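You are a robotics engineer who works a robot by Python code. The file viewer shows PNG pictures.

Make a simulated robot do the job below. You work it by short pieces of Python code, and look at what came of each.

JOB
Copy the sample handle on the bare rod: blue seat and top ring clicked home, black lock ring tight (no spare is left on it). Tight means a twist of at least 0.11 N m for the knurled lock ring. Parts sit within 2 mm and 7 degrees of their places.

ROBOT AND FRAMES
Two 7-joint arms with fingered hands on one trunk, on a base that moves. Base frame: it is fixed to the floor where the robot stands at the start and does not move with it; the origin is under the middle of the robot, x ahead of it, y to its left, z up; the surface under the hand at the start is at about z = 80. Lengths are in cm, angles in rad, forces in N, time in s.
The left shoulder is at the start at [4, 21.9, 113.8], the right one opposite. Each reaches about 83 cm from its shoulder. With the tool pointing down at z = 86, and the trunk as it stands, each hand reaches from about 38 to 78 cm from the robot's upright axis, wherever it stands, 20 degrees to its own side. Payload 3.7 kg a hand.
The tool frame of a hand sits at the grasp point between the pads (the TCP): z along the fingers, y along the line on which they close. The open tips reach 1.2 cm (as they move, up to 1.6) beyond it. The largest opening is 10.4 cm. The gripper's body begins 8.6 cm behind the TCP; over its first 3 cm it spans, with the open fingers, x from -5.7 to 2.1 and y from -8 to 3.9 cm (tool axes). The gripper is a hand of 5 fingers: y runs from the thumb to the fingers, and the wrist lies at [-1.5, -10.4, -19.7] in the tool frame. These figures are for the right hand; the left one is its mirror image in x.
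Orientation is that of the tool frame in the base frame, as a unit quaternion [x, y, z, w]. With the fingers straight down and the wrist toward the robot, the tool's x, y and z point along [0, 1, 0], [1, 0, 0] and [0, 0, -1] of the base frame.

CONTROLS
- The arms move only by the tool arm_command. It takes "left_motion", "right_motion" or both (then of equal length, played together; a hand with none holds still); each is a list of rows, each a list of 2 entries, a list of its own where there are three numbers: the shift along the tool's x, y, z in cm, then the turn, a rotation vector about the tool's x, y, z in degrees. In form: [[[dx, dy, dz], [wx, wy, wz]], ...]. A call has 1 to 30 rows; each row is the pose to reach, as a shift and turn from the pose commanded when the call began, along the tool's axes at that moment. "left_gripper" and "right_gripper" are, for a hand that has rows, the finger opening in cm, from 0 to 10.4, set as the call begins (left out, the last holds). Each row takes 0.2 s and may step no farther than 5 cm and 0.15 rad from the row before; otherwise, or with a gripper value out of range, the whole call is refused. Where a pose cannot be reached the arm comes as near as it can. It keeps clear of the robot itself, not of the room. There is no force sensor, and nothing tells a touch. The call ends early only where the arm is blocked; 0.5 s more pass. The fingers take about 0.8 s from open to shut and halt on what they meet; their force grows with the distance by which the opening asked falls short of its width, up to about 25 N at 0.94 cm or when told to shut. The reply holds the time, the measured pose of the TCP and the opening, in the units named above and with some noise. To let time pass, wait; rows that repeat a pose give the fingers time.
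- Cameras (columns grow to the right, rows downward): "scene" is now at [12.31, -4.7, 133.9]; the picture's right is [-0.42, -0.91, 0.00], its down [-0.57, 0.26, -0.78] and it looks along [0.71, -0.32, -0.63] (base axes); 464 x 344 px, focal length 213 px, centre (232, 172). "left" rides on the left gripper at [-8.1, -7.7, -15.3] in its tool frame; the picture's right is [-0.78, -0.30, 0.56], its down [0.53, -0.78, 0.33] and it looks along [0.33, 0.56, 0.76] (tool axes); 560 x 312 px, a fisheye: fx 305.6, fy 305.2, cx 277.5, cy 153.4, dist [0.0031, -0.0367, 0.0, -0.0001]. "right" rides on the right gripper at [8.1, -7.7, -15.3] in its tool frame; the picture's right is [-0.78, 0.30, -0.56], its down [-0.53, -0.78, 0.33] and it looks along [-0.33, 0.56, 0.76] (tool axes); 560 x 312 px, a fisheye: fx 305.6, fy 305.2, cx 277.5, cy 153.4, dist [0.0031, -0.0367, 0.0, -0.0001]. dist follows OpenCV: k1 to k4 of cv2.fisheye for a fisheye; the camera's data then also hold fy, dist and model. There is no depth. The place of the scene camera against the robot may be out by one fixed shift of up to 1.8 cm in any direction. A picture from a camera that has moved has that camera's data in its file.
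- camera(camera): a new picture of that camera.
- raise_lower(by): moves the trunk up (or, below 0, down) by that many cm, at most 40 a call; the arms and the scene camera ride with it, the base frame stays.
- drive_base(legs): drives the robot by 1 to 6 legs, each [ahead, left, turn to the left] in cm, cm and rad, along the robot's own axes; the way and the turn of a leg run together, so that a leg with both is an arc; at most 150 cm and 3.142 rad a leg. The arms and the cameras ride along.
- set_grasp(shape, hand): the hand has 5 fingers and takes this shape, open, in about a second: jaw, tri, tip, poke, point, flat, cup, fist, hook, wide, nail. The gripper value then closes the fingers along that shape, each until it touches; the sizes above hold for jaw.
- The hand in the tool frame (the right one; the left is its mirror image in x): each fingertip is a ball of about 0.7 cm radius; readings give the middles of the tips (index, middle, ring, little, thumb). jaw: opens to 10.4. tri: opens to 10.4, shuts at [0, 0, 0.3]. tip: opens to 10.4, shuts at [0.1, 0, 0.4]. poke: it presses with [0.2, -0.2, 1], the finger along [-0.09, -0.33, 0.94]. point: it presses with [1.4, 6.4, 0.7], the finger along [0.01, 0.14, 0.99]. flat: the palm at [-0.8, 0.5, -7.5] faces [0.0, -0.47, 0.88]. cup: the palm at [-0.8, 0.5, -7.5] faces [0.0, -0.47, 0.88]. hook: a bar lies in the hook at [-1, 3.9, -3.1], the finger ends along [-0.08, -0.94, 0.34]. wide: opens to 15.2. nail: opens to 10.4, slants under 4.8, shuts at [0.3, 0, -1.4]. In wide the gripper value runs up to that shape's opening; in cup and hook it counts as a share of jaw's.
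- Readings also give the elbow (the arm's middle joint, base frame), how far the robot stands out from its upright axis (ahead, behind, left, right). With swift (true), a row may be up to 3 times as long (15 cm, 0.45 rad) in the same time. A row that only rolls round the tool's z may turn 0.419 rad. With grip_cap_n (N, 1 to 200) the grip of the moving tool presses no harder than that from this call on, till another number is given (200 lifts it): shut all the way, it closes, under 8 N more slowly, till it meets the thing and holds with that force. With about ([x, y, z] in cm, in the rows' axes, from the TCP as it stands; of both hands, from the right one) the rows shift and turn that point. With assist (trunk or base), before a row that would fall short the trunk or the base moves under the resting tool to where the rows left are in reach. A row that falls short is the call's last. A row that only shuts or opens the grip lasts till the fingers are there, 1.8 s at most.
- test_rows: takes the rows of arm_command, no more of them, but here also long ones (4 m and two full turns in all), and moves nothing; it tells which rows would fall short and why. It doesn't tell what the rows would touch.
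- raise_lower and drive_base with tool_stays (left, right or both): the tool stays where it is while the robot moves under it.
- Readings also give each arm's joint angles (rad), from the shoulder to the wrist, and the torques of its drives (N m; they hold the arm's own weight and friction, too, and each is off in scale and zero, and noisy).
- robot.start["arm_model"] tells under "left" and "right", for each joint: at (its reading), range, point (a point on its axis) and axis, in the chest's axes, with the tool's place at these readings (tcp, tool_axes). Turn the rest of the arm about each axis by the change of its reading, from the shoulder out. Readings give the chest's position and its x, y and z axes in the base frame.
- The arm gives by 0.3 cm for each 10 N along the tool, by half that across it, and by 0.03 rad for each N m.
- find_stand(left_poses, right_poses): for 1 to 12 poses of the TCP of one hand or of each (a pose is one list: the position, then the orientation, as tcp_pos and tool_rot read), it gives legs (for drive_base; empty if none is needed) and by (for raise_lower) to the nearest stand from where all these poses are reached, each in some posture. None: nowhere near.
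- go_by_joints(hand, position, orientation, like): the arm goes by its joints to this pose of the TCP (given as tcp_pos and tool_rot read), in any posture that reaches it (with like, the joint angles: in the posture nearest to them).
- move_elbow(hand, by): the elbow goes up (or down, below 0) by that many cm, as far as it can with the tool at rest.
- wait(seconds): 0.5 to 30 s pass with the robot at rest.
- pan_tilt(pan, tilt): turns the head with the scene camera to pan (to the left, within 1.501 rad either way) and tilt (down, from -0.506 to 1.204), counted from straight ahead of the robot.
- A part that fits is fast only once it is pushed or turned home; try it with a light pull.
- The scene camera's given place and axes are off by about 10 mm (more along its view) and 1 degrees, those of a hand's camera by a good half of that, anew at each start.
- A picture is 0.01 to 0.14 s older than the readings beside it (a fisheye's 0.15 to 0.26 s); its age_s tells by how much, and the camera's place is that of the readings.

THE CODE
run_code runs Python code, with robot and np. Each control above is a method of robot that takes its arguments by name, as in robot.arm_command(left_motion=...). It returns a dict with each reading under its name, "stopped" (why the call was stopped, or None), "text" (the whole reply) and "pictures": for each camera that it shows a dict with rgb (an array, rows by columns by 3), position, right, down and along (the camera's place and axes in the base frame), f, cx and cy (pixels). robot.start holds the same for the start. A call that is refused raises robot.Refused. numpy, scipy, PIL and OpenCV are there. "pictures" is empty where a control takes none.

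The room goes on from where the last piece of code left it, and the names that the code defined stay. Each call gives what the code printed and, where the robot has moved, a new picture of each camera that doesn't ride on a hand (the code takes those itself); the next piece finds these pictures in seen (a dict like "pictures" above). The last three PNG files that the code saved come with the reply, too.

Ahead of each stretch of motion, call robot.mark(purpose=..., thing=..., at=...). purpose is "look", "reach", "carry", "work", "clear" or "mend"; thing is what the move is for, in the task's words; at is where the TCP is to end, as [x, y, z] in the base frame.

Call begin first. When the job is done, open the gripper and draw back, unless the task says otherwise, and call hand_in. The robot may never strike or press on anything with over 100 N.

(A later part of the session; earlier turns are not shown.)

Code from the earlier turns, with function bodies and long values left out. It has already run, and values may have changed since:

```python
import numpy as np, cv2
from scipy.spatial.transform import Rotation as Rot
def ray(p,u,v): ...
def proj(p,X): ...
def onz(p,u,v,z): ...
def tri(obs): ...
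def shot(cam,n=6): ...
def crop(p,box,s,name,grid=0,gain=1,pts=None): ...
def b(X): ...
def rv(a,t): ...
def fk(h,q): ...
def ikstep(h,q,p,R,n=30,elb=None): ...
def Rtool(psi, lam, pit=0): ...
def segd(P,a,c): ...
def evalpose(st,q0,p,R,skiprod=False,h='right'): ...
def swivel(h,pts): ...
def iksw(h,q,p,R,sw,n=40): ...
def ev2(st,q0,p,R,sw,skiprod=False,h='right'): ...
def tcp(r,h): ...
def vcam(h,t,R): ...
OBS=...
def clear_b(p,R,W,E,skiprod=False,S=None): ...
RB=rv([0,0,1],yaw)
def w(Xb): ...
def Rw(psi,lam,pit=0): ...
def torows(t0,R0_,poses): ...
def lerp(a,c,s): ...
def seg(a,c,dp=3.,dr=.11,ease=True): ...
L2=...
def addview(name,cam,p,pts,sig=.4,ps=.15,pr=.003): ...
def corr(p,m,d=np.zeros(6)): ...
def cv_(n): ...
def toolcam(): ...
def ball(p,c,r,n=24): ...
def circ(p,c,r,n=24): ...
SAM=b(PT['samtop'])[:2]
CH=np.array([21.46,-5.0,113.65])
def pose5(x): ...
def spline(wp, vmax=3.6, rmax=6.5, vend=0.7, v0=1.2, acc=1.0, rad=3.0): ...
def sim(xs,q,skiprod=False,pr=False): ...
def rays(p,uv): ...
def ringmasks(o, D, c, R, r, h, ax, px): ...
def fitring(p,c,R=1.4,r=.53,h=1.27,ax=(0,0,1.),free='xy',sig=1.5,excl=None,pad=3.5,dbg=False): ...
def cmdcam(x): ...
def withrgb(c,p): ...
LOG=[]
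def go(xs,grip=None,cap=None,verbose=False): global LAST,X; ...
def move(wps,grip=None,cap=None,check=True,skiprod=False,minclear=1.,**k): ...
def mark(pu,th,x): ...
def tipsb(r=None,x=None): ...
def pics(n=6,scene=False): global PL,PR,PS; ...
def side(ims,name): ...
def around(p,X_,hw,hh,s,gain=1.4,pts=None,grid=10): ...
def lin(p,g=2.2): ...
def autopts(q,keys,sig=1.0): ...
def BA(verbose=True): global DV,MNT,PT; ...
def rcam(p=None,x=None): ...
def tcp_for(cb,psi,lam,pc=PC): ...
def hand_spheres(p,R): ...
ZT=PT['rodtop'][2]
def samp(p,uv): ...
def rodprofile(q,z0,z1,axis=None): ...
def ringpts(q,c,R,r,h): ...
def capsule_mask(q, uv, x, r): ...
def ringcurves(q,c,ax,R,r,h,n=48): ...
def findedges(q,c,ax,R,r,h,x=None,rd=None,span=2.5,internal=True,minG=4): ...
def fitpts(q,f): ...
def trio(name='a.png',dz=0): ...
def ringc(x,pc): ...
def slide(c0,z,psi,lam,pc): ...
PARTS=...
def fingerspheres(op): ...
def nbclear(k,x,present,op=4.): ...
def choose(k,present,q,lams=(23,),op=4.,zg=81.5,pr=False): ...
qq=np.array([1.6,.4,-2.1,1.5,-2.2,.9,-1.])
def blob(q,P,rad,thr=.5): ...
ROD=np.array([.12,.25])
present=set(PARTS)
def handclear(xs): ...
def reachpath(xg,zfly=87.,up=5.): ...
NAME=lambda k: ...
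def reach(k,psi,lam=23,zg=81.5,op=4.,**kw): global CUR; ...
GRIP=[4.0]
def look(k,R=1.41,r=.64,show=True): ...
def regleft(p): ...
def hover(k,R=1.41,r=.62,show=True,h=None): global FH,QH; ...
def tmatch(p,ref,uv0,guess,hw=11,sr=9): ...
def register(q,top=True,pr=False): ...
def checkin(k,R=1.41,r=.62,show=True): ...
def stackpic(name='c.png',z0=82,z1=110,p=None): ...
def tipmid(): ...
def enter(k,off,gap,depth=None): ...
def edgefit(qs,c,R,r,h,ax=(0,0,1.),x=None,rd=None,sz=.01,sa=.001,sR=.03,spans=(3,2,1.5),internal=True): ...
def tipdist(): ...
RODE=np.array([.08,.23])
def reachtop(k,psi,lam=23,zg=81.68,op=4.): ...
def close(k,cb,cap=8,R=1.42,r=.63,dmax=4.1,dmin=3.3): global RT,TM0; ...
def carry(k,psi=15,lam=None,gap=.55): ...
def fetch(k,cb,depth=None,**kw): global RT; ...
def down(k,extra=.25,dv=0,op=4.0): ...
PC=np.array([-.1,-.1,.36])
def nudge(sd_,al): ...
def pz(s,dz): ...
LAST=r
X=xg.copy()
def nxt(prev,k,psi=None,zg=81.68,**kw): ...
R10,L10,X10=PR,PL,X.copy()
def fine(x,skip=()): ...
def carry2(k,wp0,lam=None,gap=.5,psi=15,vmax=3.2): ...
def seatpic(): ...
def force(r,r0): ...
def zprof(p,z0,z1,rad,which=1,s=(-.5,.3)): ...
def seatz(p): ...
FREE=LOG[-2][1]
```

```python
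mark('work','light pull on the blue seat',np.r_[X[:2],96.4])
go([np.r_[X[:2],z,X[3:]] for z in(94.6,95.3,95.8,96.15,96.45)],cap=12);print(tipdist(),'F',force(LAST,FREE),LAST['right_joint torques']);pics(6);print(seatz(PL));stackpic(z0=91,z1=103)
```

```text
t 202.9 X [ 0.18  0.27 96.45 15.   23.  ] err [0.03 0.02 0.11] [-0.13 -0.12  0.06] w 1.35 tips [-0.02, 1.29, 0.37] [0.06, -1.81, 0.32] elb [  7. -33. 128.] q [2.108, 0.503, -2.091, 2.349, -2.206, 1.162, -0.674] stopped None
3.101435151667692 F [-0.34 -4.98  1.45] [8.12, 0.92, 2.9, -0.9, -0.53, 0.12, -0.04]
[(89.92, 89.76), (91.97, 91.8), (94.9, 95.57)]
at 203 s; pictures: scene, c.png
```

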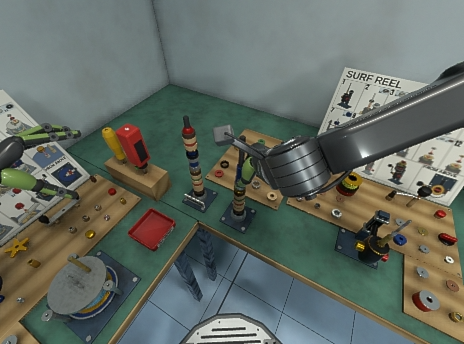

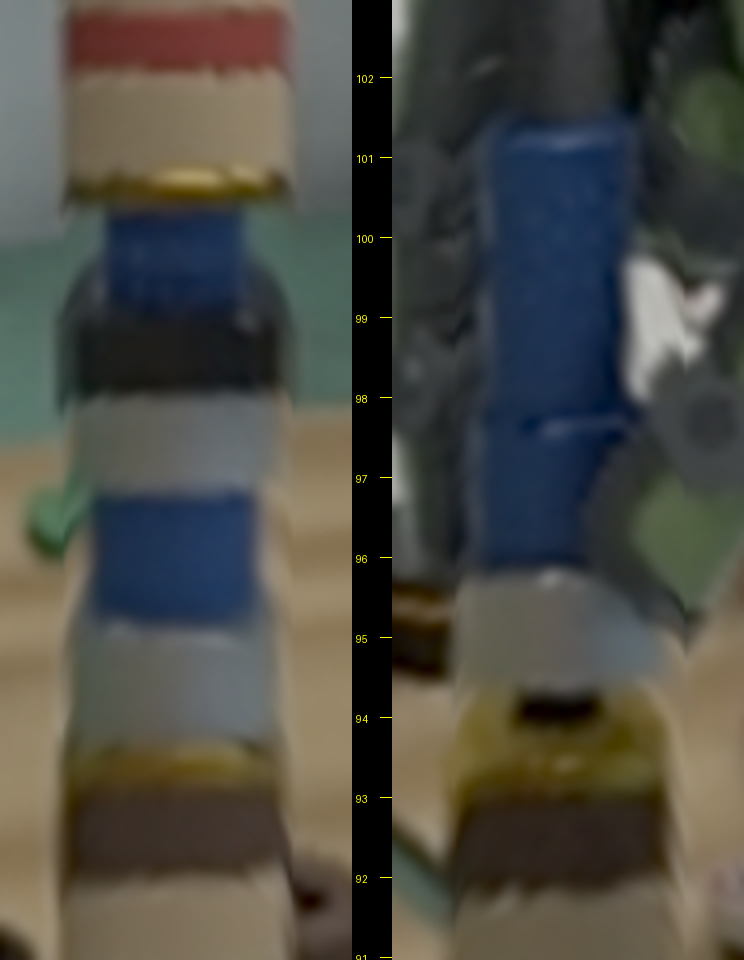

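```python
mark('work','press the blue seat home',np.r_[X[:2],95.5])
go([np.r_[X[:2],z,X[3:]] for z in(96.3,95.8,95.2,94.5,93.8,93.2)],cap=200);print(tipdist(),'F',force(LAST,FREE),LAST['right_joint torques']);pics(6);print(seatz(PL));stackpic(z0=91,z1=103)
around(rcam(),w([*RODE,97]),60,60,6,1.7).save('a.png')
```

```text
t 204.4 X [ 0.18  0.27 93.2  15.   23.  ] err [0.19 0.11 2.22] [ 1.71 -1.27  0.27] w 1.41 tips [0.14, 1.06, 0.41] [0.44, -1.66, 0.3] elb [  7. -33. 126.] q [2.053, 0.503, -2.11, 2.349, -2.307, 1.178, -0.634] stopped None
2.738704073097347 F [ -3.92  -3.76 -26.65] [-2.79, -2.72, -4.87, 2.75, 4.84, -1.32, -0.54]
[(89.98, 89.95), (92.09, 91.94), (95.04, 95.03)]
at 204 s; pictures: scene, c.png, a.png
```

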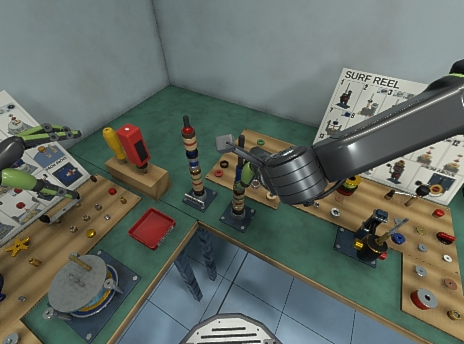

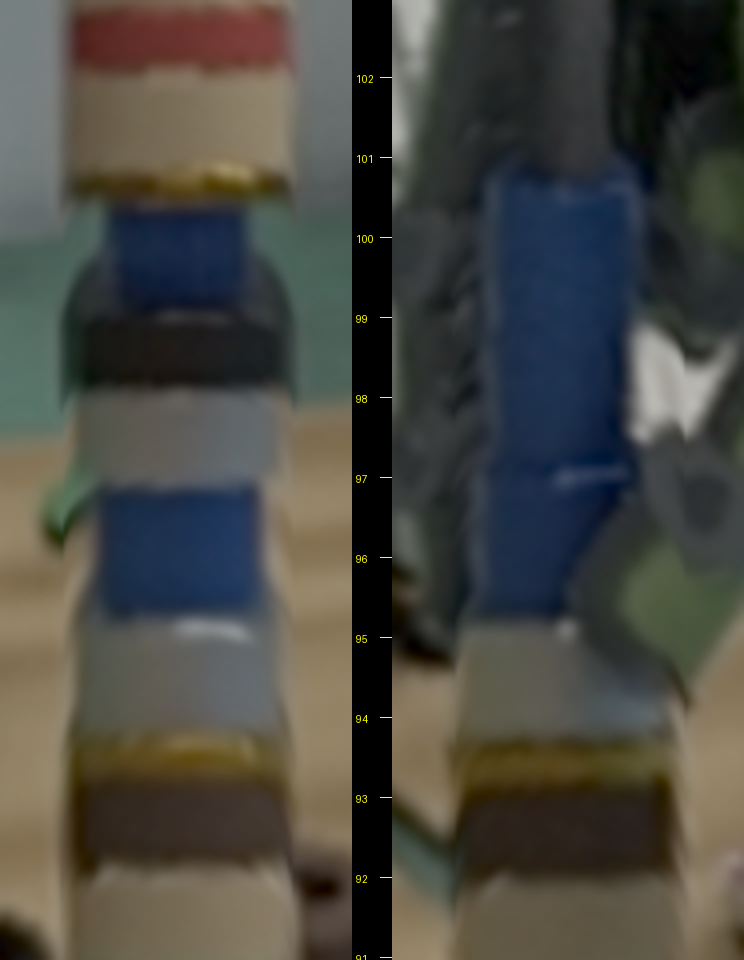

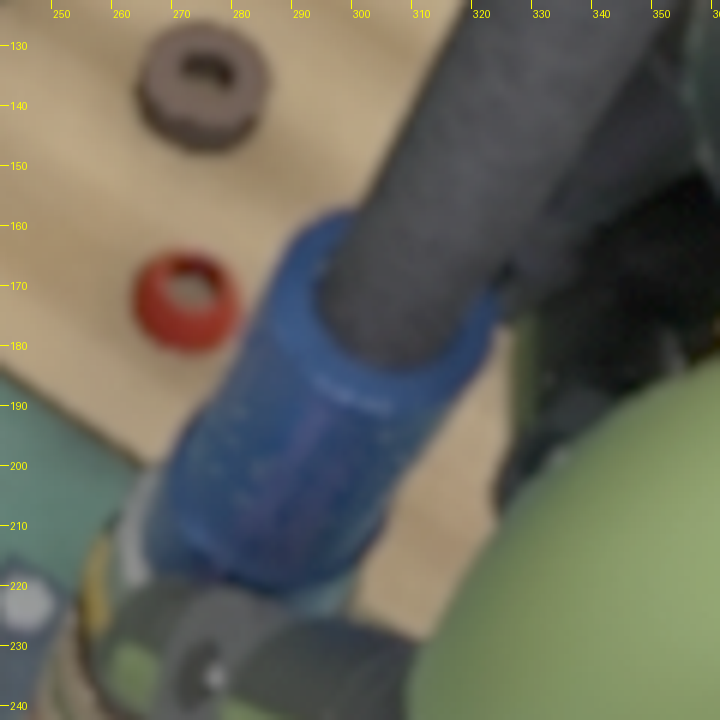

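```python
go([np.r_[X[:2],z,X[3:]] for z in(92.8,92.4)]);print(tipdist(),'F',force(LAST,FREE),LAST['right_joint torques']);pics(6);print(seatz(PL));stackpic('b.png',z0=91,z1=103);zact=b(LAST['right_tcp_pos'])[2]
mark('work','light pull on the blue seat',np.r_[X[:2],96.1])
go([np.r_[X[:2],z,X[3:]] for z in(93.3,94.2,95,95.5,95.8,96.1)],cap=15);print(tipdist(),'F',force(LAST,FREE),LAST['right_joint torques']);pics(6);print(seatz(PL));stackpic(z0=91,z1=103)
```

```text
t 205.3 X [ 0.18  0.27 92.4  15.   23.  ] err [0.22 0.07 3.22] [ 1.97 -1.27  0.42] w 1.27 tips [0.07, 0.85, 0.27] [0.3, -1.75, 0.39] elb [  7. -33. 126.] q [2.066, 0.506, -2.117, 2.361, -2.316, 1.173, -0.623] stopped stopped in row 2 (right hand): the arm was blocked; the commanded pose is now the measured one
clock: 205.3
left_tcp_pos: [60.89, 24.1, 104.16]
left_tool_rot: [0.713, 0.561, 0.004, 0.421]
left_gripper_width: 10.39
left_shape: jaw
left_fingertips: [[-0.62, 5.81, 0.28], [1.1, 5.87, 0.39], [2.81, 6.04, -0.01], [4.27, 5.68, -1.89], [0.0, -5.95, 0.17]]
left_joint angles: [1.751, 1.93, -1.862, 2.34, 2.11, -0.141, -0.188]
left_joint torques: [3.4, -2.22, 6.5, 0.87, 0.05, 1.02, -0.11]
left_elbow: [16.44, 47.35, 111.43]
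right_tcp_pos: [62.62, -8.72, 95.62]
right_tool_rot: [0.779, 0.59, 0.179, -0.116]
right_gripper_width: 1.27
right_shape: tip
right_fingertips: [[0.07, 0.85, 0.27], [-0.79, -0.23, -5.98], [-2.49, -0.38, -6.64], [-3.72, -0.57, -7.02], [0.3, -1.75, 0.39]]
right_joint angles: [2.066, 0.506, -2.117, 2.361, -2.316, 1.173, -0.623]
right_joint torques: [6.85, -0.19, 2.42, -2.35, -1.15, 0.24, 0.11]
right_elbow: [51.2, -40.78, 126.34]
right joints allow a turn about the tool's z of: [6.283, -2.443]
trunk travel left (down, up): [-37.5, 9.7]
robot x, y, heading: [21.46, -5.12, 0.001]
stands out: [46.4, 36.1, 59.0, 43.0]
chest position: [21.35, -4.96, 113.69]
chest axes: [[1.0, -0.0023, 0.001], [0.0023, 1.0, -0.0005], [-0.001, 0.0005, 1.0]]
head pan, tilt: [-0.031, 0.85]
stopped in row 2 (right hand): the arm was blocked; the commanded pose is now the measured one
Traceback (most recent call last):
  File "code91", line 2, in <module>
    go([np.r_[X[:2],z,X[3:]] for z in(92.8,92.4)]);print(tipdist(),'F',force(LAST,FREE),LAST['right_joint torques']);pics(6);print(seatz(PL));stackpic('b.png',z0=91,z1=103);zact=b(LAST['right_tcp_pos'])[2]
    ~~^^^^^^^^^^^^^^^^^^^^^^^^^^^^^^^^^^^^^^^^^^^^
  File "code25", line 17, in go
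    if r['stopped']: raise RuntimeError('stopped')
                     ^^^^^^^^^^^^^^^^^^^^^^^^^^^^^
RuntimeError: stopped
at 205 s; pictures: scene
```

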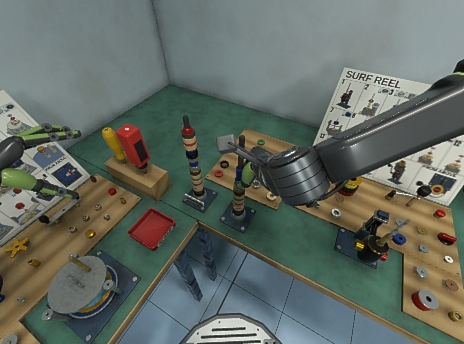

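```python
pics(6);print(seatz(PL));stackpic('b.png',z0=91,z1=103)
PX=tcp(LAST,'right');Xn=np.r_[b(PX[0]),15,23];print(Xn)
def gofrom(PX,poses,xend,grip=None,cap=None):
    global X,LAST
    kw=dict(right_motion=torows(*PX,poses))
    if grip is not None: kw['right_gripper']=float(grip)
    if cap is not None: kw['grip_cap_n']=cap
    r=robot.arm_command(**kw);LAST=r;X=np.array(xend,float);t,R=tcp(r,'right');LOG.append((X.copy(),r))
    print('t',r['clock'],'X',X,'err',b(t)-X[:3],np.degrees(RB.T@Rot.from_matrix(R@poses[-1][1].T).as_rotvec()),'w',r['right_gripper_width'],'tips',r['right_fingertips'][0],r['right_fingertips'][4],'q',r['right_joint angles'],r['stopped'])
    assert not r['stopped']
mark('work','light pull on the blue seat',np.r_[X[:2],96.1])
xe=Xn+[0,0,.5,0,0];gofrom(PX,[(PX[0]+[0,0,z],PX[1]) for z in(.15,.3,.5)],xe,cap=15);PX=(PX[0]+[0,0,.5],PX[1])
print(tipdist(),'F',force(LAST,FREE),LAST['right_joint torques']);pics(6);print(seatz(PL));stackpic(z0=91,z1=103)
```

```text
[(89.91, 89.69), (91.95, 91.8), (94.9, 94.89)]
[ 0.4   0.34 95.62 15.   23.  ]
t 206.3 X [ 0.4   0.34 96.12 15.   23.  ] err [-0.03  0.07 -0.52] [-0.39  0.3  -0.08] w 1.18 tips [0.07, 0.85, 0.27] [0.23, -1.75, 0.35] q [2.07, 0.503, -2.112, 2.36, -2.3, 1.175, -0.627] None
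2.606146580681908 F [2.49 1.24 0.71] [8.84, 0.69, 3.77, -2.91, -1.84, 0.31, 0.1]
[(89.93, 89.79), (91.99, 91.87), (94.94, 94.95)]
at 206 s; pictures: scene, b.png, c.png
```

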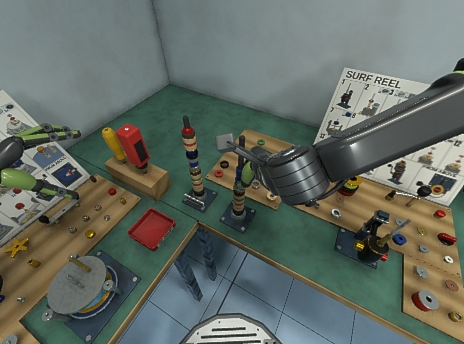

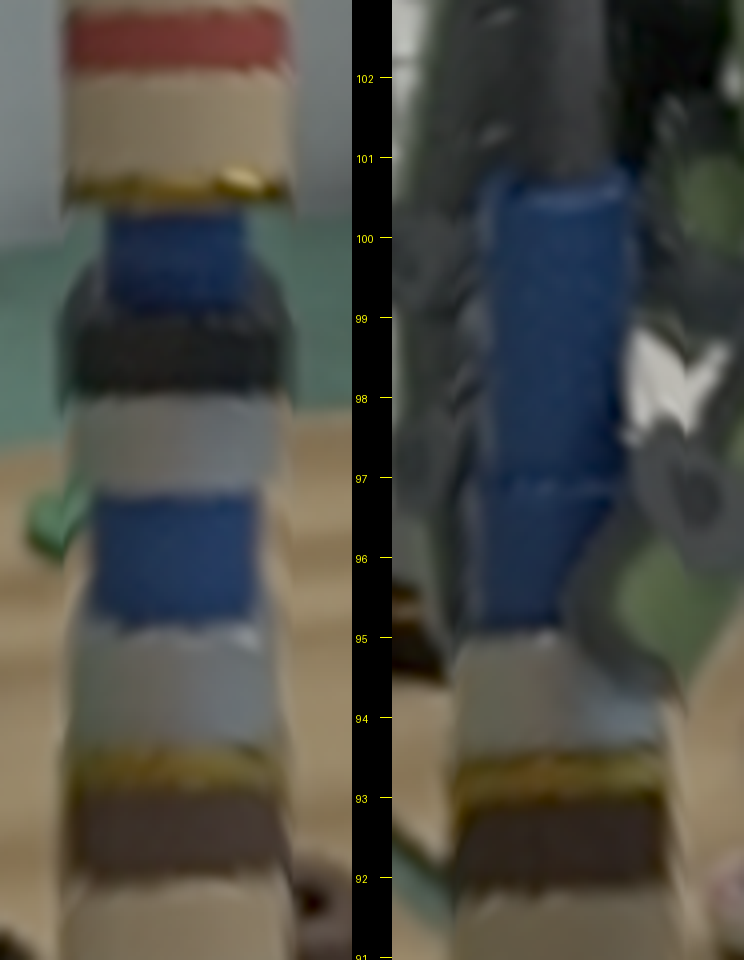

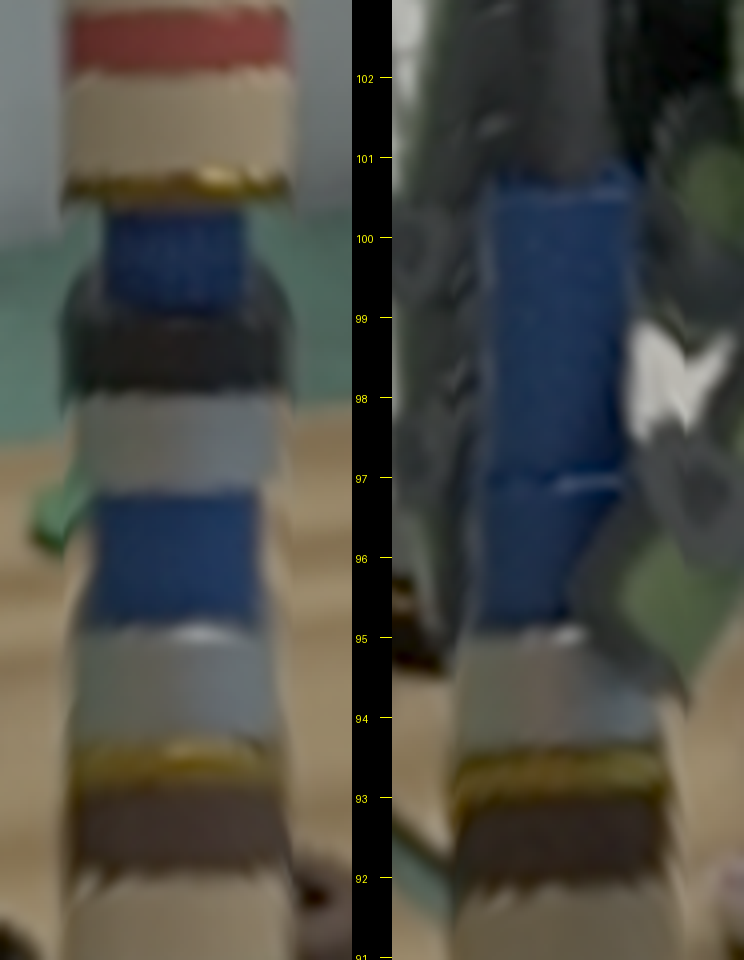

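```python
gofrom(PX,[(PX[0]+[0,0,z],PX[1]) for z in(.25,.5)],X+[0,0,.5,0,0]);PX=(PX[0]+[0,0,.5],PX[1])
print(tipdist(),'F',force(LAST,FREE),LAST['right_joint torques']);pics(6);print(seatz(PL));stackpic(z0=91,z1=103)
```

```text
t 207.1 X [ 0.4   0.34 96.62 15.   23.  ] err [ 0.06  0.09 -0.45] [-0.32  0.15 -0.12] w 1.18 tips [0.06, 0.91, 0.34] [0.23, -1.75, 0.35] q [2.08, 0.508, -2.107, 2.36, -2.286, 1.173, -0.637] None
2.6654455537489414 F [ 2.3  -0.76  2.21] [9.05, 1.2, 3.82, -2.6, -1.9, 0.43, 0.1]
[(89.94, 89.78), (92.0, 91.89), (94.95, 95.25)]
at 207 s; pictures: scene, c.png
```

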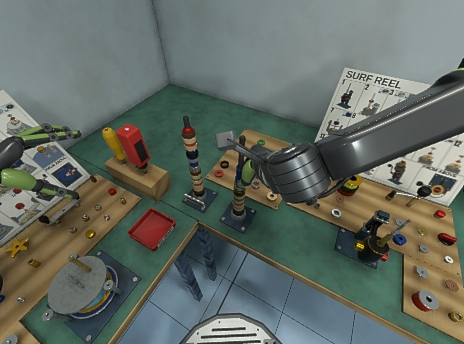

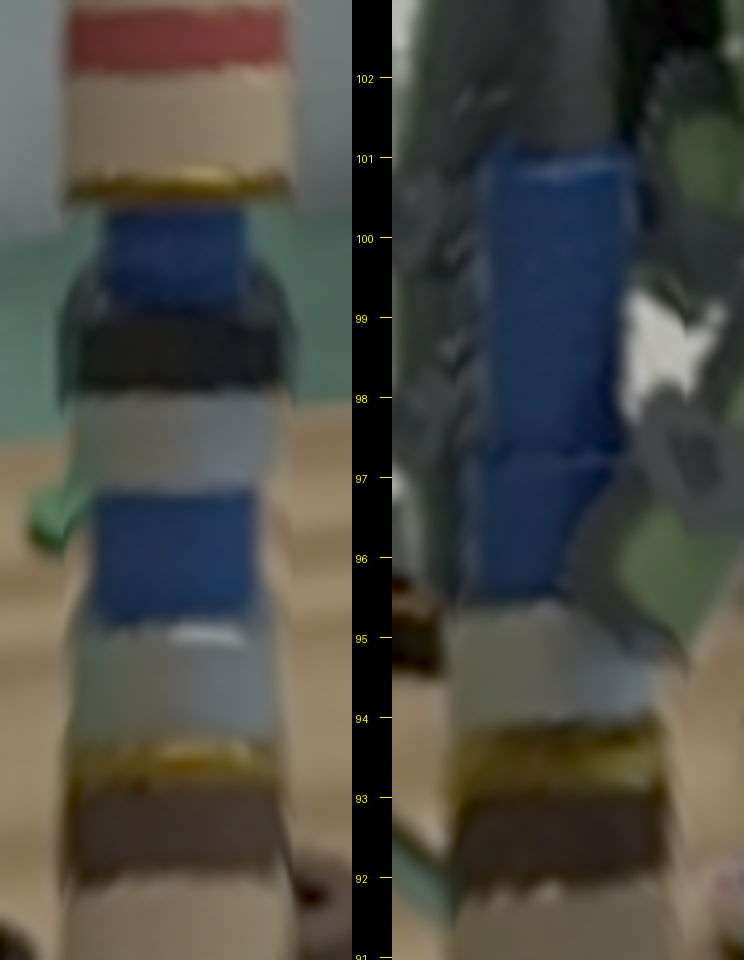

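```python
mark('mend','blue seat',np.r_[.2,.25,96.3])
xe=np.array([.2,.25,96.3,15,23.]);gofrom(PX,[PX,PX,PX,lerp(PX,pose5(xe),.5),pose5(xe)],xe,grip=3.2);GRIP[0]=3.2
pics(8);print(seatz(PL),LAST['right_joint torques']);stackpic(z0=91,z1=103)
q=rcam();side([around(q,w([*RODE,96]),60,60,6,1.7),around(q,w([*SAM,95]),45,60,6,1.7)],'a.png')
```

```text
t 209.0 X [ 0.2   0.25 96.3  15.   23.  ] err [ 0.07  0.29 -0.44] [-0.34  0.4  -0.25] w 3.44 tips [-0.06, 2.32, 0.25] [0.05, -2.42, 0.3] q [2.086, 0.497, -2.098, 2.332, -2.218, 1.157, -0.668] None
[(89.91, 89.74), (91.95, 91.81), (94.89, 95.03)] [8.5, 0.56, 3.46, -1.48, -0.78, 0.0, 0.01]
at 209 s; pictures: scene, c.png, a.png
```

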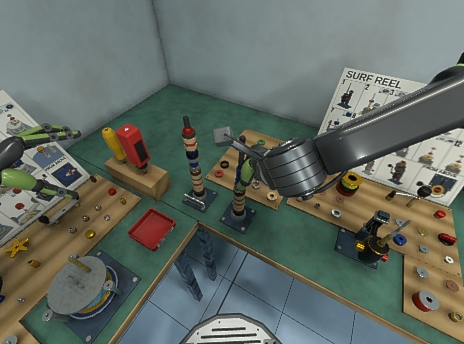

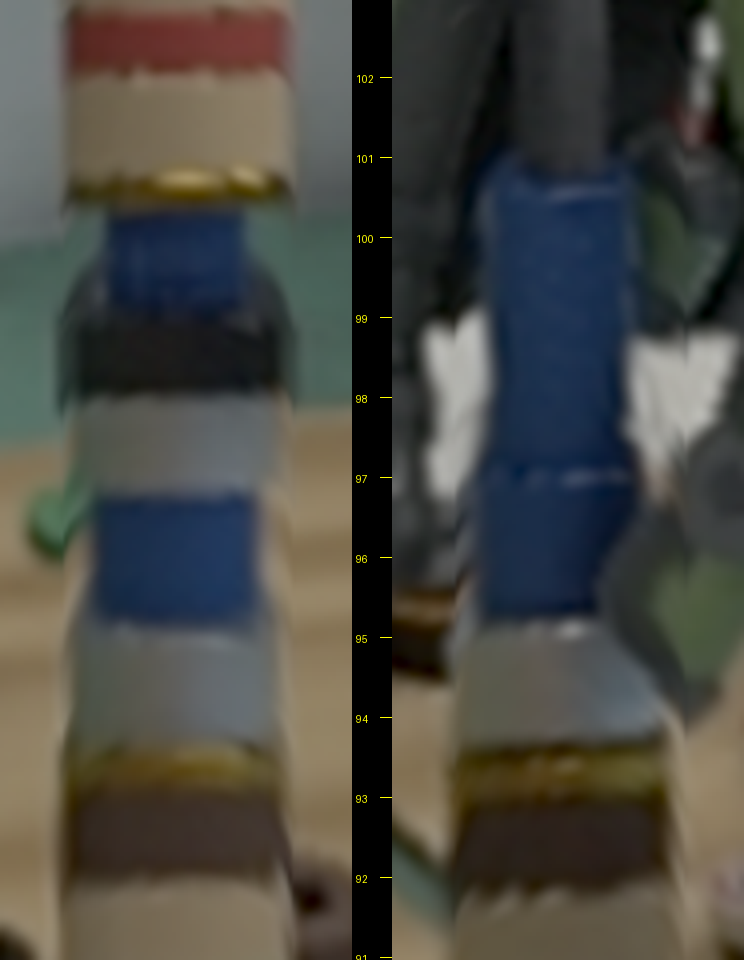

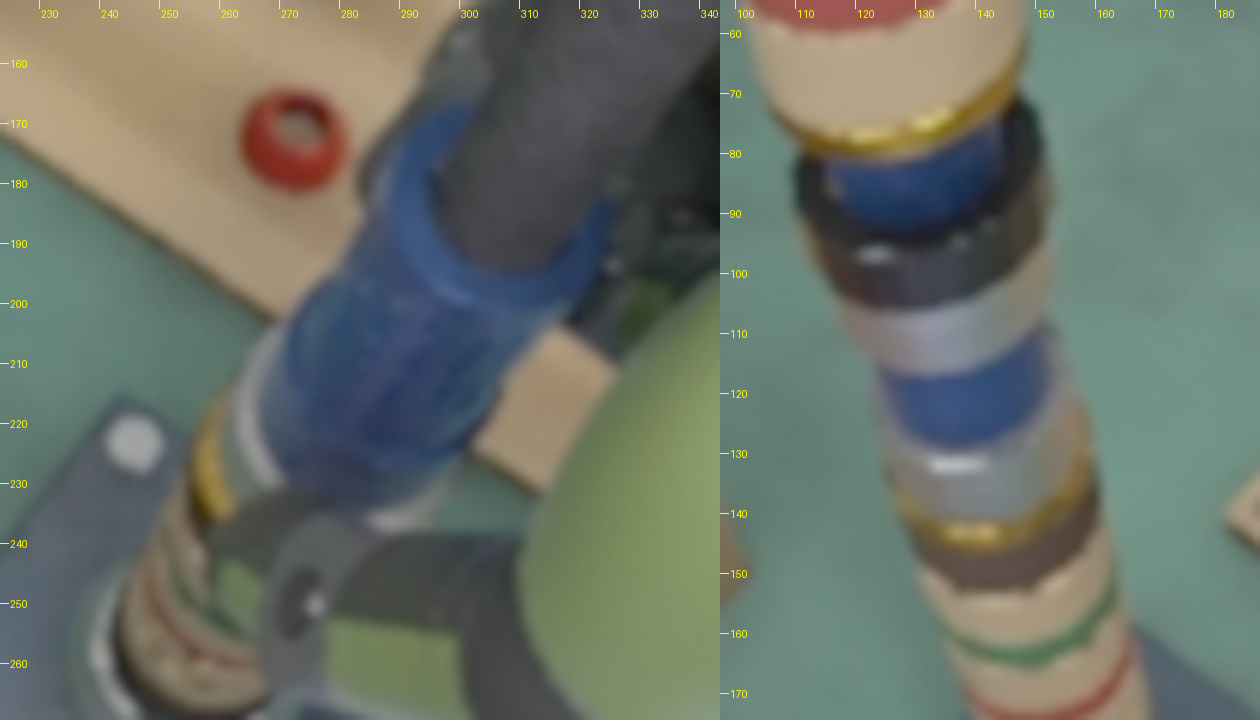

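```python
def fkoff(x,r):
    pp,RR,_,_=fk('right',np.array(r['right_joint angles']));p,R=pose5(x)
    return np.r_[b(pp+CH)-x[:3],np.degrees(RB.T@Rot.from_matrix(RR@R.T).as_rotvec())]
ref=[]
for x,r in LOG:
    if np.hypot(*x[:2])<1 and 90<x[2]<105 and r['clock']<199: o=fkoff(x,r);ref.append(o);print(x,o)
REF=np.mean(ref,0);now=fkoff(X,LAST);print('ref',REF,'now',now,'diff',now-REF)
print('tops',zprof(PL,108.3,109.4,0.3,0,(-.2,.2)),zprof(L10,108.3,109.4,0.3,0,(-.2,.2)),zprof(L2,108.3,109.4,0.3,0,(-.2,.2)),zprof(L2,108.3,109.4,0.3,1,(-.2,.2)))
for a,c in((82.3,83.1),(84.6,85.5),(87.3,88.1),(88.15,88.9),(89.3,90.15),(90.2,91),(91.4,92.3),(92.6,93.3)):
    print(a,[np.round(np.mean([zprof(p,a,c,1.42,i,(-.9,.6)) for p in(PL,L10)]),2) for i in(0,1)])
```

```text
[ 0.29  0.23 97.43 15.   25.  ] [-0.14 -0.04  0.09  0.31  0.11  0.22]
[ 0.29 -0.15 90.05 15.   23.  ] [-0.24 -0.11  0.01 -0.04  0.04  0.45]
[ 0.29 -0.15 90.05 15.   23.  ] [-0.14 -0.16  0.03 -0.09 -0.08  0.35]
[ 0.19  0.23 92.11 15.   23.  ] [-0.02 -0.05  0.18  0.2   0.17  0.01]
[ 0.19  0.23 92.11 15.   23.  ] [-0.07 -0.03  0.16  0.16  0.15  0.12]
[-0.07  0.23 93.39 15.   23.  ] [-0.14 -0.11  0.14  0.19 -0.07  0.2 ]
[-0.07  0.23 93.39 15.   23.  ] [-0.1  -0.13  0.15  0.18 -0.13  0.09]
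[ 0.14  0.27 94.51 15.   23.  ] [-0.03 -0.11  0.21 -0.25  0.03 -0.13]
[ 0.14  0.27 94.51 15.   23.  ] [-0.11 -0.12  0.23 -0.23  0.06 -0.01]
[  0.18   0.27 104.46  15.    23.  ] [-0.11 -0.05  0.11 -0.13 -0.2   0.28]
[ 0.18  0.27 96.9  15.   23.  ] [-0.11 -0.05  0.09 -0.12 -0.13  0.29]
ref [-0.11 -0.09  0.13  0.02 -0.    0.17] now [ 0.12  0.18 -0.36 -0.09  0.43 -0.13] diff [ 0.23  0.27 -0.49 -0.11  0.43 -0.3 ]
tops 108.94 108.94 108.92 108.91
82.3 [np.float64(82.62), np.float64(82.68)]
84.6 [np.float64(85.2), np.float64(85.15)]
87.3 [np.float64(87.76), np.float64(87.68)]
88.15 [np.float64(88.56), np.float64(88.5)]
89.3 [np.float64(89.87), np.float64(89.76)]
90.2 [np.float64(90.62), np.float64(90.56)]
91.4 [np.float64(91.94), np.float64(91.81)]
92.6 [np.float64(93.14), np.float64(93.04)]
at 209 s; pictures: none, as the robot has not moved
```

```python
PX=(w(X[:3]+[.17,.27,-.47]),Rot.from_rotvec(RB@np.radians([-.17,.42,-.32])).as_matrix()@pose5(X)[1])
xe=np.array([.2,.27,96.3,15,23.]);gofrom(PX,[lerp(PX,pose5(xe),.6),pose5(xe)],xe);print(fkoff(X,LAST)-REF)
go([X,X,X],grip=0,cap=20);GRIP[0]=0
mark('work','press the blue seat home',np.r_[X[:2],96])
Z=lambda zs:[np.r_[X[:2],z,X[3:]] for z in zs]
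go(Z((96.8,97.6,98.3,98.4,97.8,97.1,96.6,96.3,96.0,95.6,95.1,94.6,94.2)));print('F',force(LAST,FREE));pics(6);print(seatz(PL))
go(Z((94.9,95.6,95.9)));print('F',force(LAST,FREE));pics(6);print(seatz(PL))
go([X,X],grip=3.2);GRIP[0]=3.2;pics(8);print(seatz(PL));stackpic(z0=91,z1=103)
```

```text
t 209.7 X [ 0.2   0.27 96.3  15.   23.  ] err [0.06 0.07 0.18] [0.07 0.02 0.24] w 3.44 tips [-0.06, 2.32, 0.25] [0.05, -2.42, 0.3] q [2.1, 0.506, -2.093, 2.347, -2.215, 1.161, -0.675] None
[ 0.09  0.01  0.05  0.06 -0.12  0.19]
t 211.6 X [ 0.2   0.27 96.3  15.   23.  ] err [0.05 0.05 0.16] [0.   0.16 0.27] w 1.36 tips [0.19, 1.27, 0.43] [-0.09, -1.69, 0.3] elb [  7. -33. 127.] q [2.1, 0.508, -2.093, 2.347, -2.215, 1.159, -0.675] stopped None
t 214.6 X [ 0.2   0.27 94.2  15.   23.  ] err [0.17 0.11 1.38] [ 1.04 -0.76  0.34] w 1.62 tips [0.12, 1.11, 0.31] [0.31, -1.74, 0.34] elb [  7. -33. 127.] q [2.068, 0.499, -2.115, 2.349, -2.288, 1.166, -0.639] stopped None
F [ -2.95  -3.29 -16.12]
[(89.94, 89.81), (92.0, 91.86), (94.96, 94.96)]
t 215.4 X [ 0.2   0.27 95.9  15.   23.  ] err [0.14 0.04 0.01] [ 0.03 -0.09  0.22] w 1.46 tips [0.05, 1.21, 0.31] [0.25, -1.89, 0.31] elb [  7. -33. 127.] q [2.084, 0.501, -2.103, 2.347, -2.239, 1.161, -0.661] stopped None
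F [-1.03 -2.26  2.74]
[(89.9, 89.68), (91.94, 91.77), (94.86, 94.85)]
t 216.9 X [ 0.2   0.27 95.9  15.   23.  ] err [ 0.07 -0.04  0.12] [ 0.03 -0.09  0.22] w 3.29 tips [-0.01, 2.35, 0.48] [0.09, -2.42, 0.27] elb [  7. -33. 127.] q [2.087, 0.503, -2.101, 2.347, -2.234, 1.162, -0.663] stopped None
[(89.93, 89.79), (91.95, 91.83), (94.89, 94.9)]
at 217 s; pictures: scene, c.png
```

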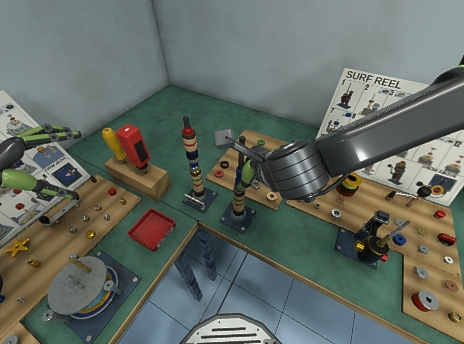

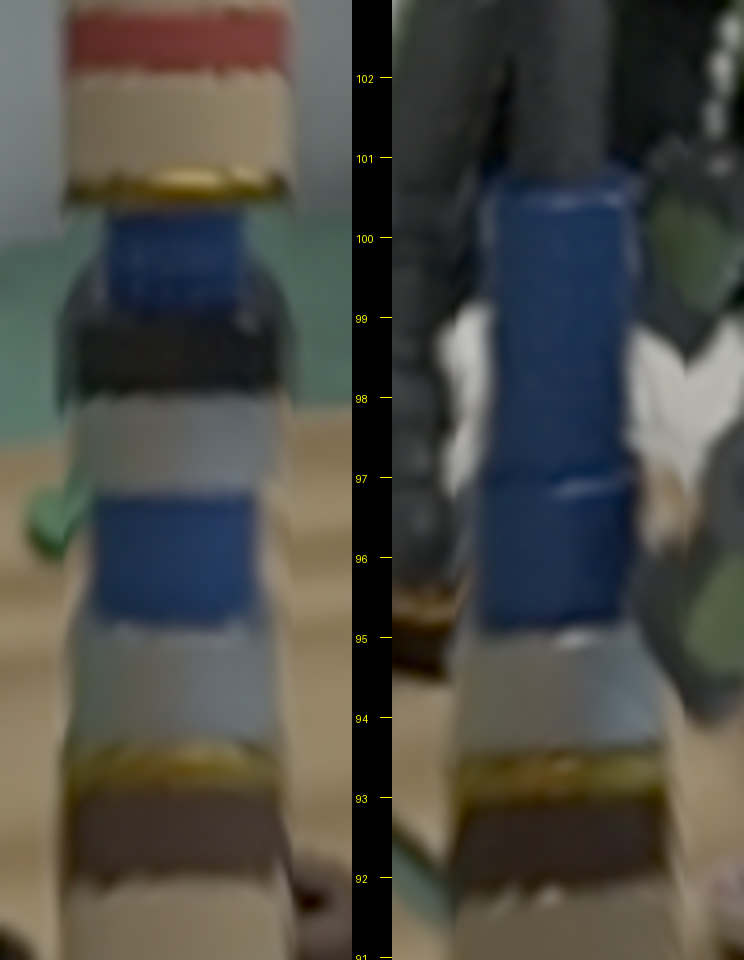

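```python
mark('work','light pull on the blue seat',np.r_[X[:2],96.5])
F0=LAST;go([X,X,X],grip=0,cap=10);GRIP[0]=0;F1=LAST;print(F0['right_joint torques'],F1['right_joint torques']);pics(4);print(seatz(PL))
for i in range(4):
    go([X+[0,0,.15,0,0]]);pics(4);s=seatz(PL);print(s,'F',force(LAST,F1),LAST['right_joint torques'],'fk z %.2f'%(fkoff(X,LAST)-REF)[2])
    if s[2][1]-s[2][0]>.09: break
```

```text
t 219.7 X [ 0.2   0.27 95.9  15.   23.  ] err [ 0.05 -0.05  0.08] [-0.07 -0.02  0.15] w 1.72 tips [0.1, 1.32, 0.39] [-0.03, -1.79, 0.22] elb [  7. -33. 127.] q [2.087, 0.501, -2.101, 2.349, -2.236, 1.164, -0.66] stopped None
[7.91, 0.37, 3.52, -1.41, -0.9, 0.06, -0.01] [8.05, -0.15, 3.58, -0.56, -0.65, -0.15, -0.01]
[(89.89, 89.72), (91.93, 91.76), (94.85, 94.86)]
t 220.4 X [ 0.2   0.27 96.05 15.   23.  ] err [ 0.04 -0.09 -0.03] [-0.18 -0.    0.25] w 1.67 tips [0.1, 1.4, 0.4] [-0.03, -1.79, 0.22] elb [  7. -33. 127.] q [2.087, 0.501, -2.1, 2.351, -2.232, 1.166, -0.661] stopped None
[(89.89, 89.71), (91.91, 91.77), (94.85, 94.85)] F [0.92 2.16 0.38] [8.46, -0.11, 4.14, -1.29, -1.24, -0.09, 0.07] fk z -0.26
t 220.8 X [ 0.2   0.27 96.2  15.   23.  ] err [ 0.12 -0.13 -0.23] [-0.14  0.1   0.27] w 1.67 tips [0.1, 1.4, 0.4] [-0.03, -1.79, 0.22] elb [  7. -33. 127.] q [2.091, 0.501, -2.098, 2.351, -2.227, 1.166, -0.665] stopped None
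[(89.88, 89.69), (91.92, 91.77), (94.87, 94.86)] F [1.56 0.87 4.62] [9.77, 1.09, 5.19, -1.81, -1.6, -0.16, 0.06] fk z -0.27
t 221.1 X [ 0.2   0.27 96.35 15.   23.  ] err [ 0.13 -0.12 -0.35] [-0.14  0.1   0.27] w 1.66 tips [0.1, 1.4, 0.4] [-0.03, -1.79, 0.22] elb [  7. -33. 127.] q [2.091, 0.503, -2.098, 2.349, -2.227, 1.166, -0.665] stopped None
[(89.84, 89.7), (91.86, 91.71), (94.84, 94.83)] F [2.   0.83 6.01] [10.39, 1.3, 5.51, -2.12, -1.85, -0.06, 0.08] fk z -0.38
t 222.4 X [ 0.2   0.27 96.5  15.   23.  ] err [-0.04 -0.1   0.11] [ 0.03 -0.09  0.22] w 1.65 tips [-0.01, 1.27, 0.46] [0.1, -1.82, 0.27] elb [  7. -33. 128.] q [2.101, 0.506, -2.091, 2.349, -2.213, 1.162, -0.674] stopped None
[(89.89, 89.69), (91.93, 91.78), (94.88, 95.47)] F [ 0.89  1.14 -1.28] [7.75, -0.15, 3.36, -0.9, -0.83, -0.04, 0.03] fk z -0.10
at 222 s; pictures: scene
```

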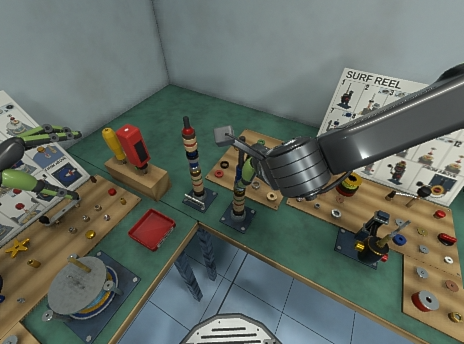

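```python
mark('work','press the blue seat home',np.r_[X[:2],95.9])
go(Z((97.2,97.8,97.9,97.3,96.7,96.2,95.8,95.3,94.8,94.4)),cap=20);print('F',force(LAST,F1));pics(4);print(seatz(PL))
go(Z((95.1,95.6,95.95)));print('F',force(LAST,F1),LAST['right_joint torques']);pics(4);print(seatz(PL))
mark('clear','blue seat',X);go([X,X],grip=4.0);GRIP[0]=4.;pics(8);print(seatz(PL));stackpic(z0=91,z1=103)
```

```text
t 224.6 X [ 0.2   0.27 94.4  15.   23.  ] err [-0.07  0.01  1.24] [ 0.85 -0.56  0.32] w 1.5 tips [0.22, 1.29, 0.42] [0.15, -1.74, 0.15] elb [  7. -33. 127.] q [2.075, 0.501, -2.115, 2.353, -2.278, 1.164, -0.637] stopped None
F [ -0.97   0.19 -15.36]
[(89.99, 89.85), (92.01, 91.94), (94.94, 94.95)]
t 225.6 X [ 0.2   0.27 95.95 15.   23.  ] err [ 0.02 -0.01 -0.07] [0.07 0.02 0.24] w 1.4 tips [0.22, 1.29, 0.42] [0.16, -1.7, 0.3] elb [  7. -33. 127.] q [2.091, 0.503, -2.105, 2.353, -2.238, 1.162, -0.658] stopped None
F [ 0.85 -0.27  1.13] [8.51, 0.31, 3.81, -1.0, -0.69, -0.02, -0.02]
[(89.85, 89.64), (91.91, 91.75), (94.89, 94.85)]
t 227.6 X [ 0.2   0.27 95.95 15.   23.  ] err [-0.07  0.04  0.09] [-0.04  0.06  0.25] w 3.99 tips [-0.06, 2.84, 0.35] [0.06, -2.84, 0.32] elb [  7. -33. 127.] q [2.093, 0.501, -2.103, 2.351, -2.232, 1.161, -0.66] stopped None
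[(89.91, 89.73), (91.95, 91.8), (94.89, 94.88)]
at 228 s; pictures: scene, c.png
```

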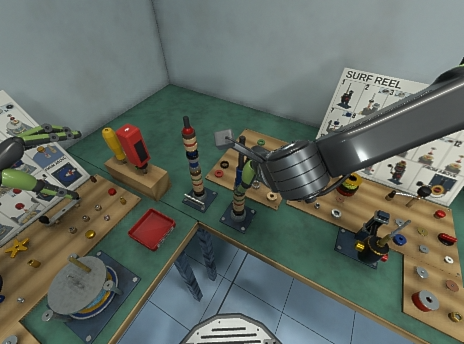

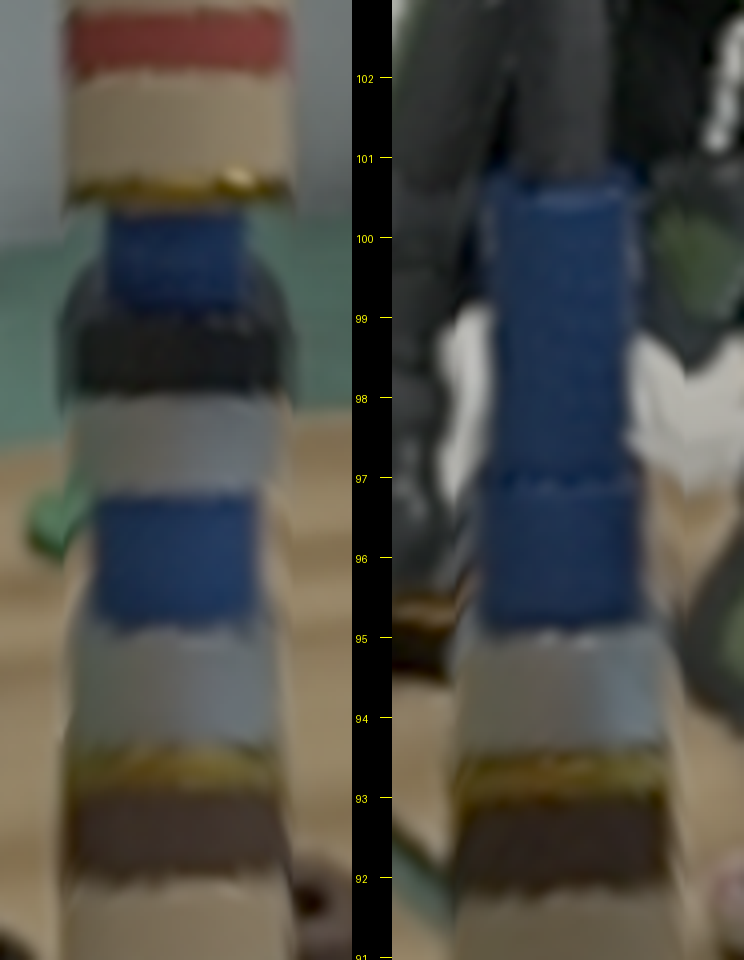

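```python
OBS['stack']=((*ROD,80),(*ROD,94),1.45)
k='hood';print(choose(k,present,qq,zg=81.68)[:3])
qc=np.array(LAST['right_joint angles']);print(np.degrees(swivel('right',fk('right',qc)[2])))
reach(k,45,zg=81.68,op=3.6);pics(5);q=rcam();q['isright']=True
f=edgefit([q],w([*PARTS[k][:2],82.02]),1.28,1.0,1.22,x=X,rd=LAST,sR=.05,spans=(4,2.5,1.5));cb=b(f['c']);d=cb-ringc(X,PC);a=np.radians(X[3]);sd_=d[:2]@[-np.sin(a),np.cos(a)];al=d[:2]@[np.cos(a),np.sin(a)];print(cb,sd_,al,f['R'],f['r'],f['h'],f['n'],f['med'])
side([around(q,w(cb),45,45,6,1.5,fitpts(q,f)),around(q,w(cb),45,45,6,1.3),around(corr(PL,MNT['left'],DV['L2']),w(cb),20,22,12,1.6)],'a.png')
```

```text
[(np.float64(7.46), 45, 23, (1.0, 'cork1'), (4.2, 'rod'), 0.39), (np.float64(7.43), 40, 23, (1.17, 'cork1'), (3.6, 'rod'), 0.38), (np.float64(7.41), 50, 23, (0.88, 'cork1'), (4.8, 'rod'), 0.4)]
119.78135163107663
nb (1.1, 'cork1') [[1.4, -4.1, 97.0, 15.0, 23.0], [5.1, -3.4, 94.0, 23.8, 23.0], [10.5, -1.4, 90.5, 35.5, 23.0], [12.1, 0.4, 87.1, 45.0, 23.0], [12.1, 0.4, 82.1, 45.0, 23.0]]
rows 12 clear (2.5, 'rod', array([ 1., -1., 96., 15., 23.]))
t 230.4 X [12.05  0.38 82.05 45.   23.  ] err [ 0.08  0.05 -0.01] [-0.4  -0.03  0.06] w 3.48 tips [0.06, 2.48, 0.41] [-0.03, -2.6, 0.27] elb [ 10. -39. 115.] q [1.663, 0.73, -2.162, 1.782, -2.231, 0.391, -1.705] stopped None
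[11.77  0.31 82.02] 0.09810037243674834 -0.14952274670066265 1.3176692805115753 1.013413554217938 1.2162954422503252 [97] 0.13022929562912694
at 230 s; pictures: scene, a.png
```

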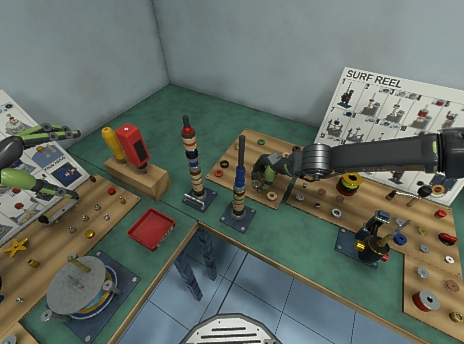

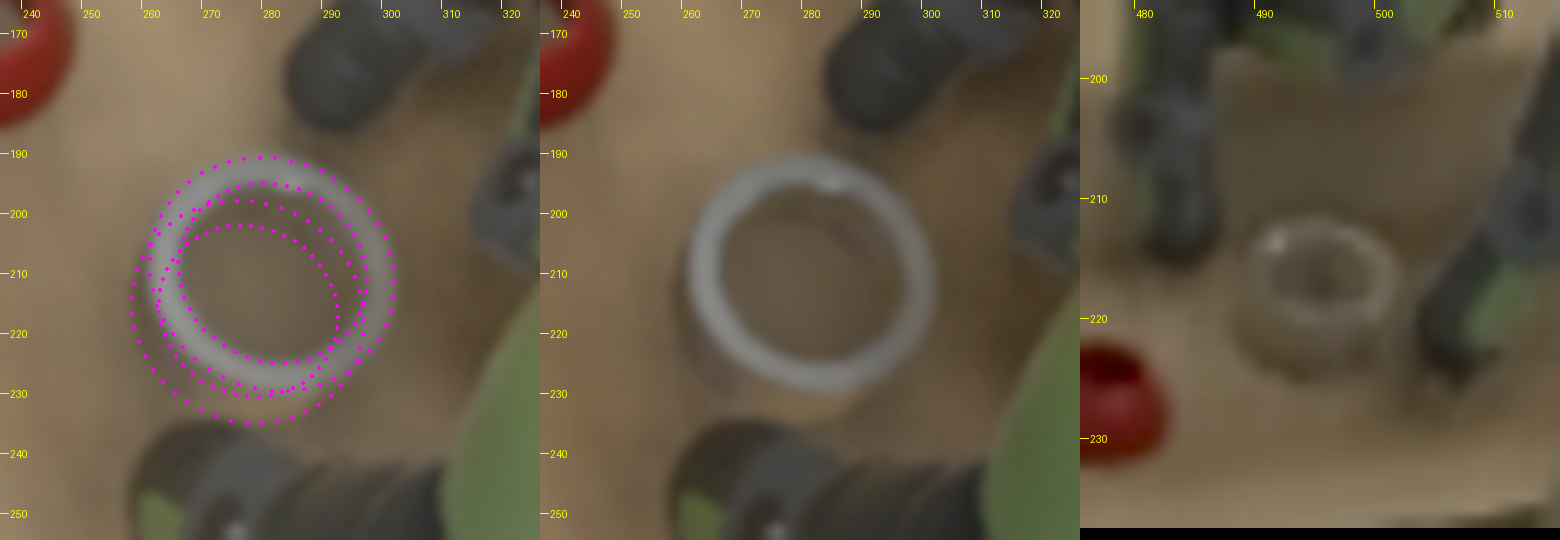

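```python
import inspect
pics(4,scene=True)
from PIL import Image
def sv(p,name,s=2):
    im=Image.fromarray(np.clip(p['rgb'],0,255).astype(np.uint8));im=im.resize((im.width*s,im.height*s),Image.BICUBIC);im.save(name)
sv(PR,'a.png');sv(PL,'b.png');sv(PS,'c.png')
print(LAST['text'] if 'text' in LAST else LAST.keys())
```

```text
clock: 230.4
left_tcp_pos: [61.16, 24.01, 104.04]
left_tool_rot: [0.713, 0.561, 0.004, 0.42]
left_gripper_width: 10.39
left_shape: jaw
left_fingertips: [[-0.62, 5.81, 0.28], [1.1, 5.87, 0.39], [2.81, 6.04, -0.01], [4.27, 5.68, -1.89], [0.0, -5.95, 0.17]]
left_joint angles: [1.747, 1.93, -1.855, 2.34, 2.108, -0.143, -0.185]
left_joint torques: [3.55, -2.42, 5.87, 0.98, -0.02, 1.11, 0.0]
left_elbow: [16.49, 47.16, 111.1]
right_tcp_pos: [72.67, -14.77, 82.04]
right_tool_rot: [0.607, 0.77, 0.12, -0.156]
right_gripper_width: 3.48
right_shape: tip
right_fingertips: [[0.06, 2.48, 0.41], [-0.9, -0.38, -4.69], [-2.44, -0.67, -5.49], [-3.56, -0.87, -6.21], [-0.03, -2.6, 0.27]]
right_joint angles: [1.663, 0.73, -2.162, 1.782, -2.231, 0.391, -1.705]
right_joint torques: [9.62, 0.91, 4.18, -0.01, -0.36, -0.58, 0.02]
right_elbow: [50.01, -46.89, 115.01]
right joints allow a turn about the tool's z of: [3.316, -0.349]
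trunk travel left (down, up): [-37.5, 9.7]
robot x, y, heading: [21.46, -5.13, 0.001]
stands out: [56.6, 36.1, 59.0, 49.5]
chest position: [21.56, -4.89, 113.62]
chest axes: [[1.0, -0.0024, -0.0009], [0.0024, 1.0, -0.0009], [0.0009, 0.0009, 1.0]]
head pan, tilt: [-0.031, 0.85]
at 230 s; pictures: a.png, b.png, c.png
```

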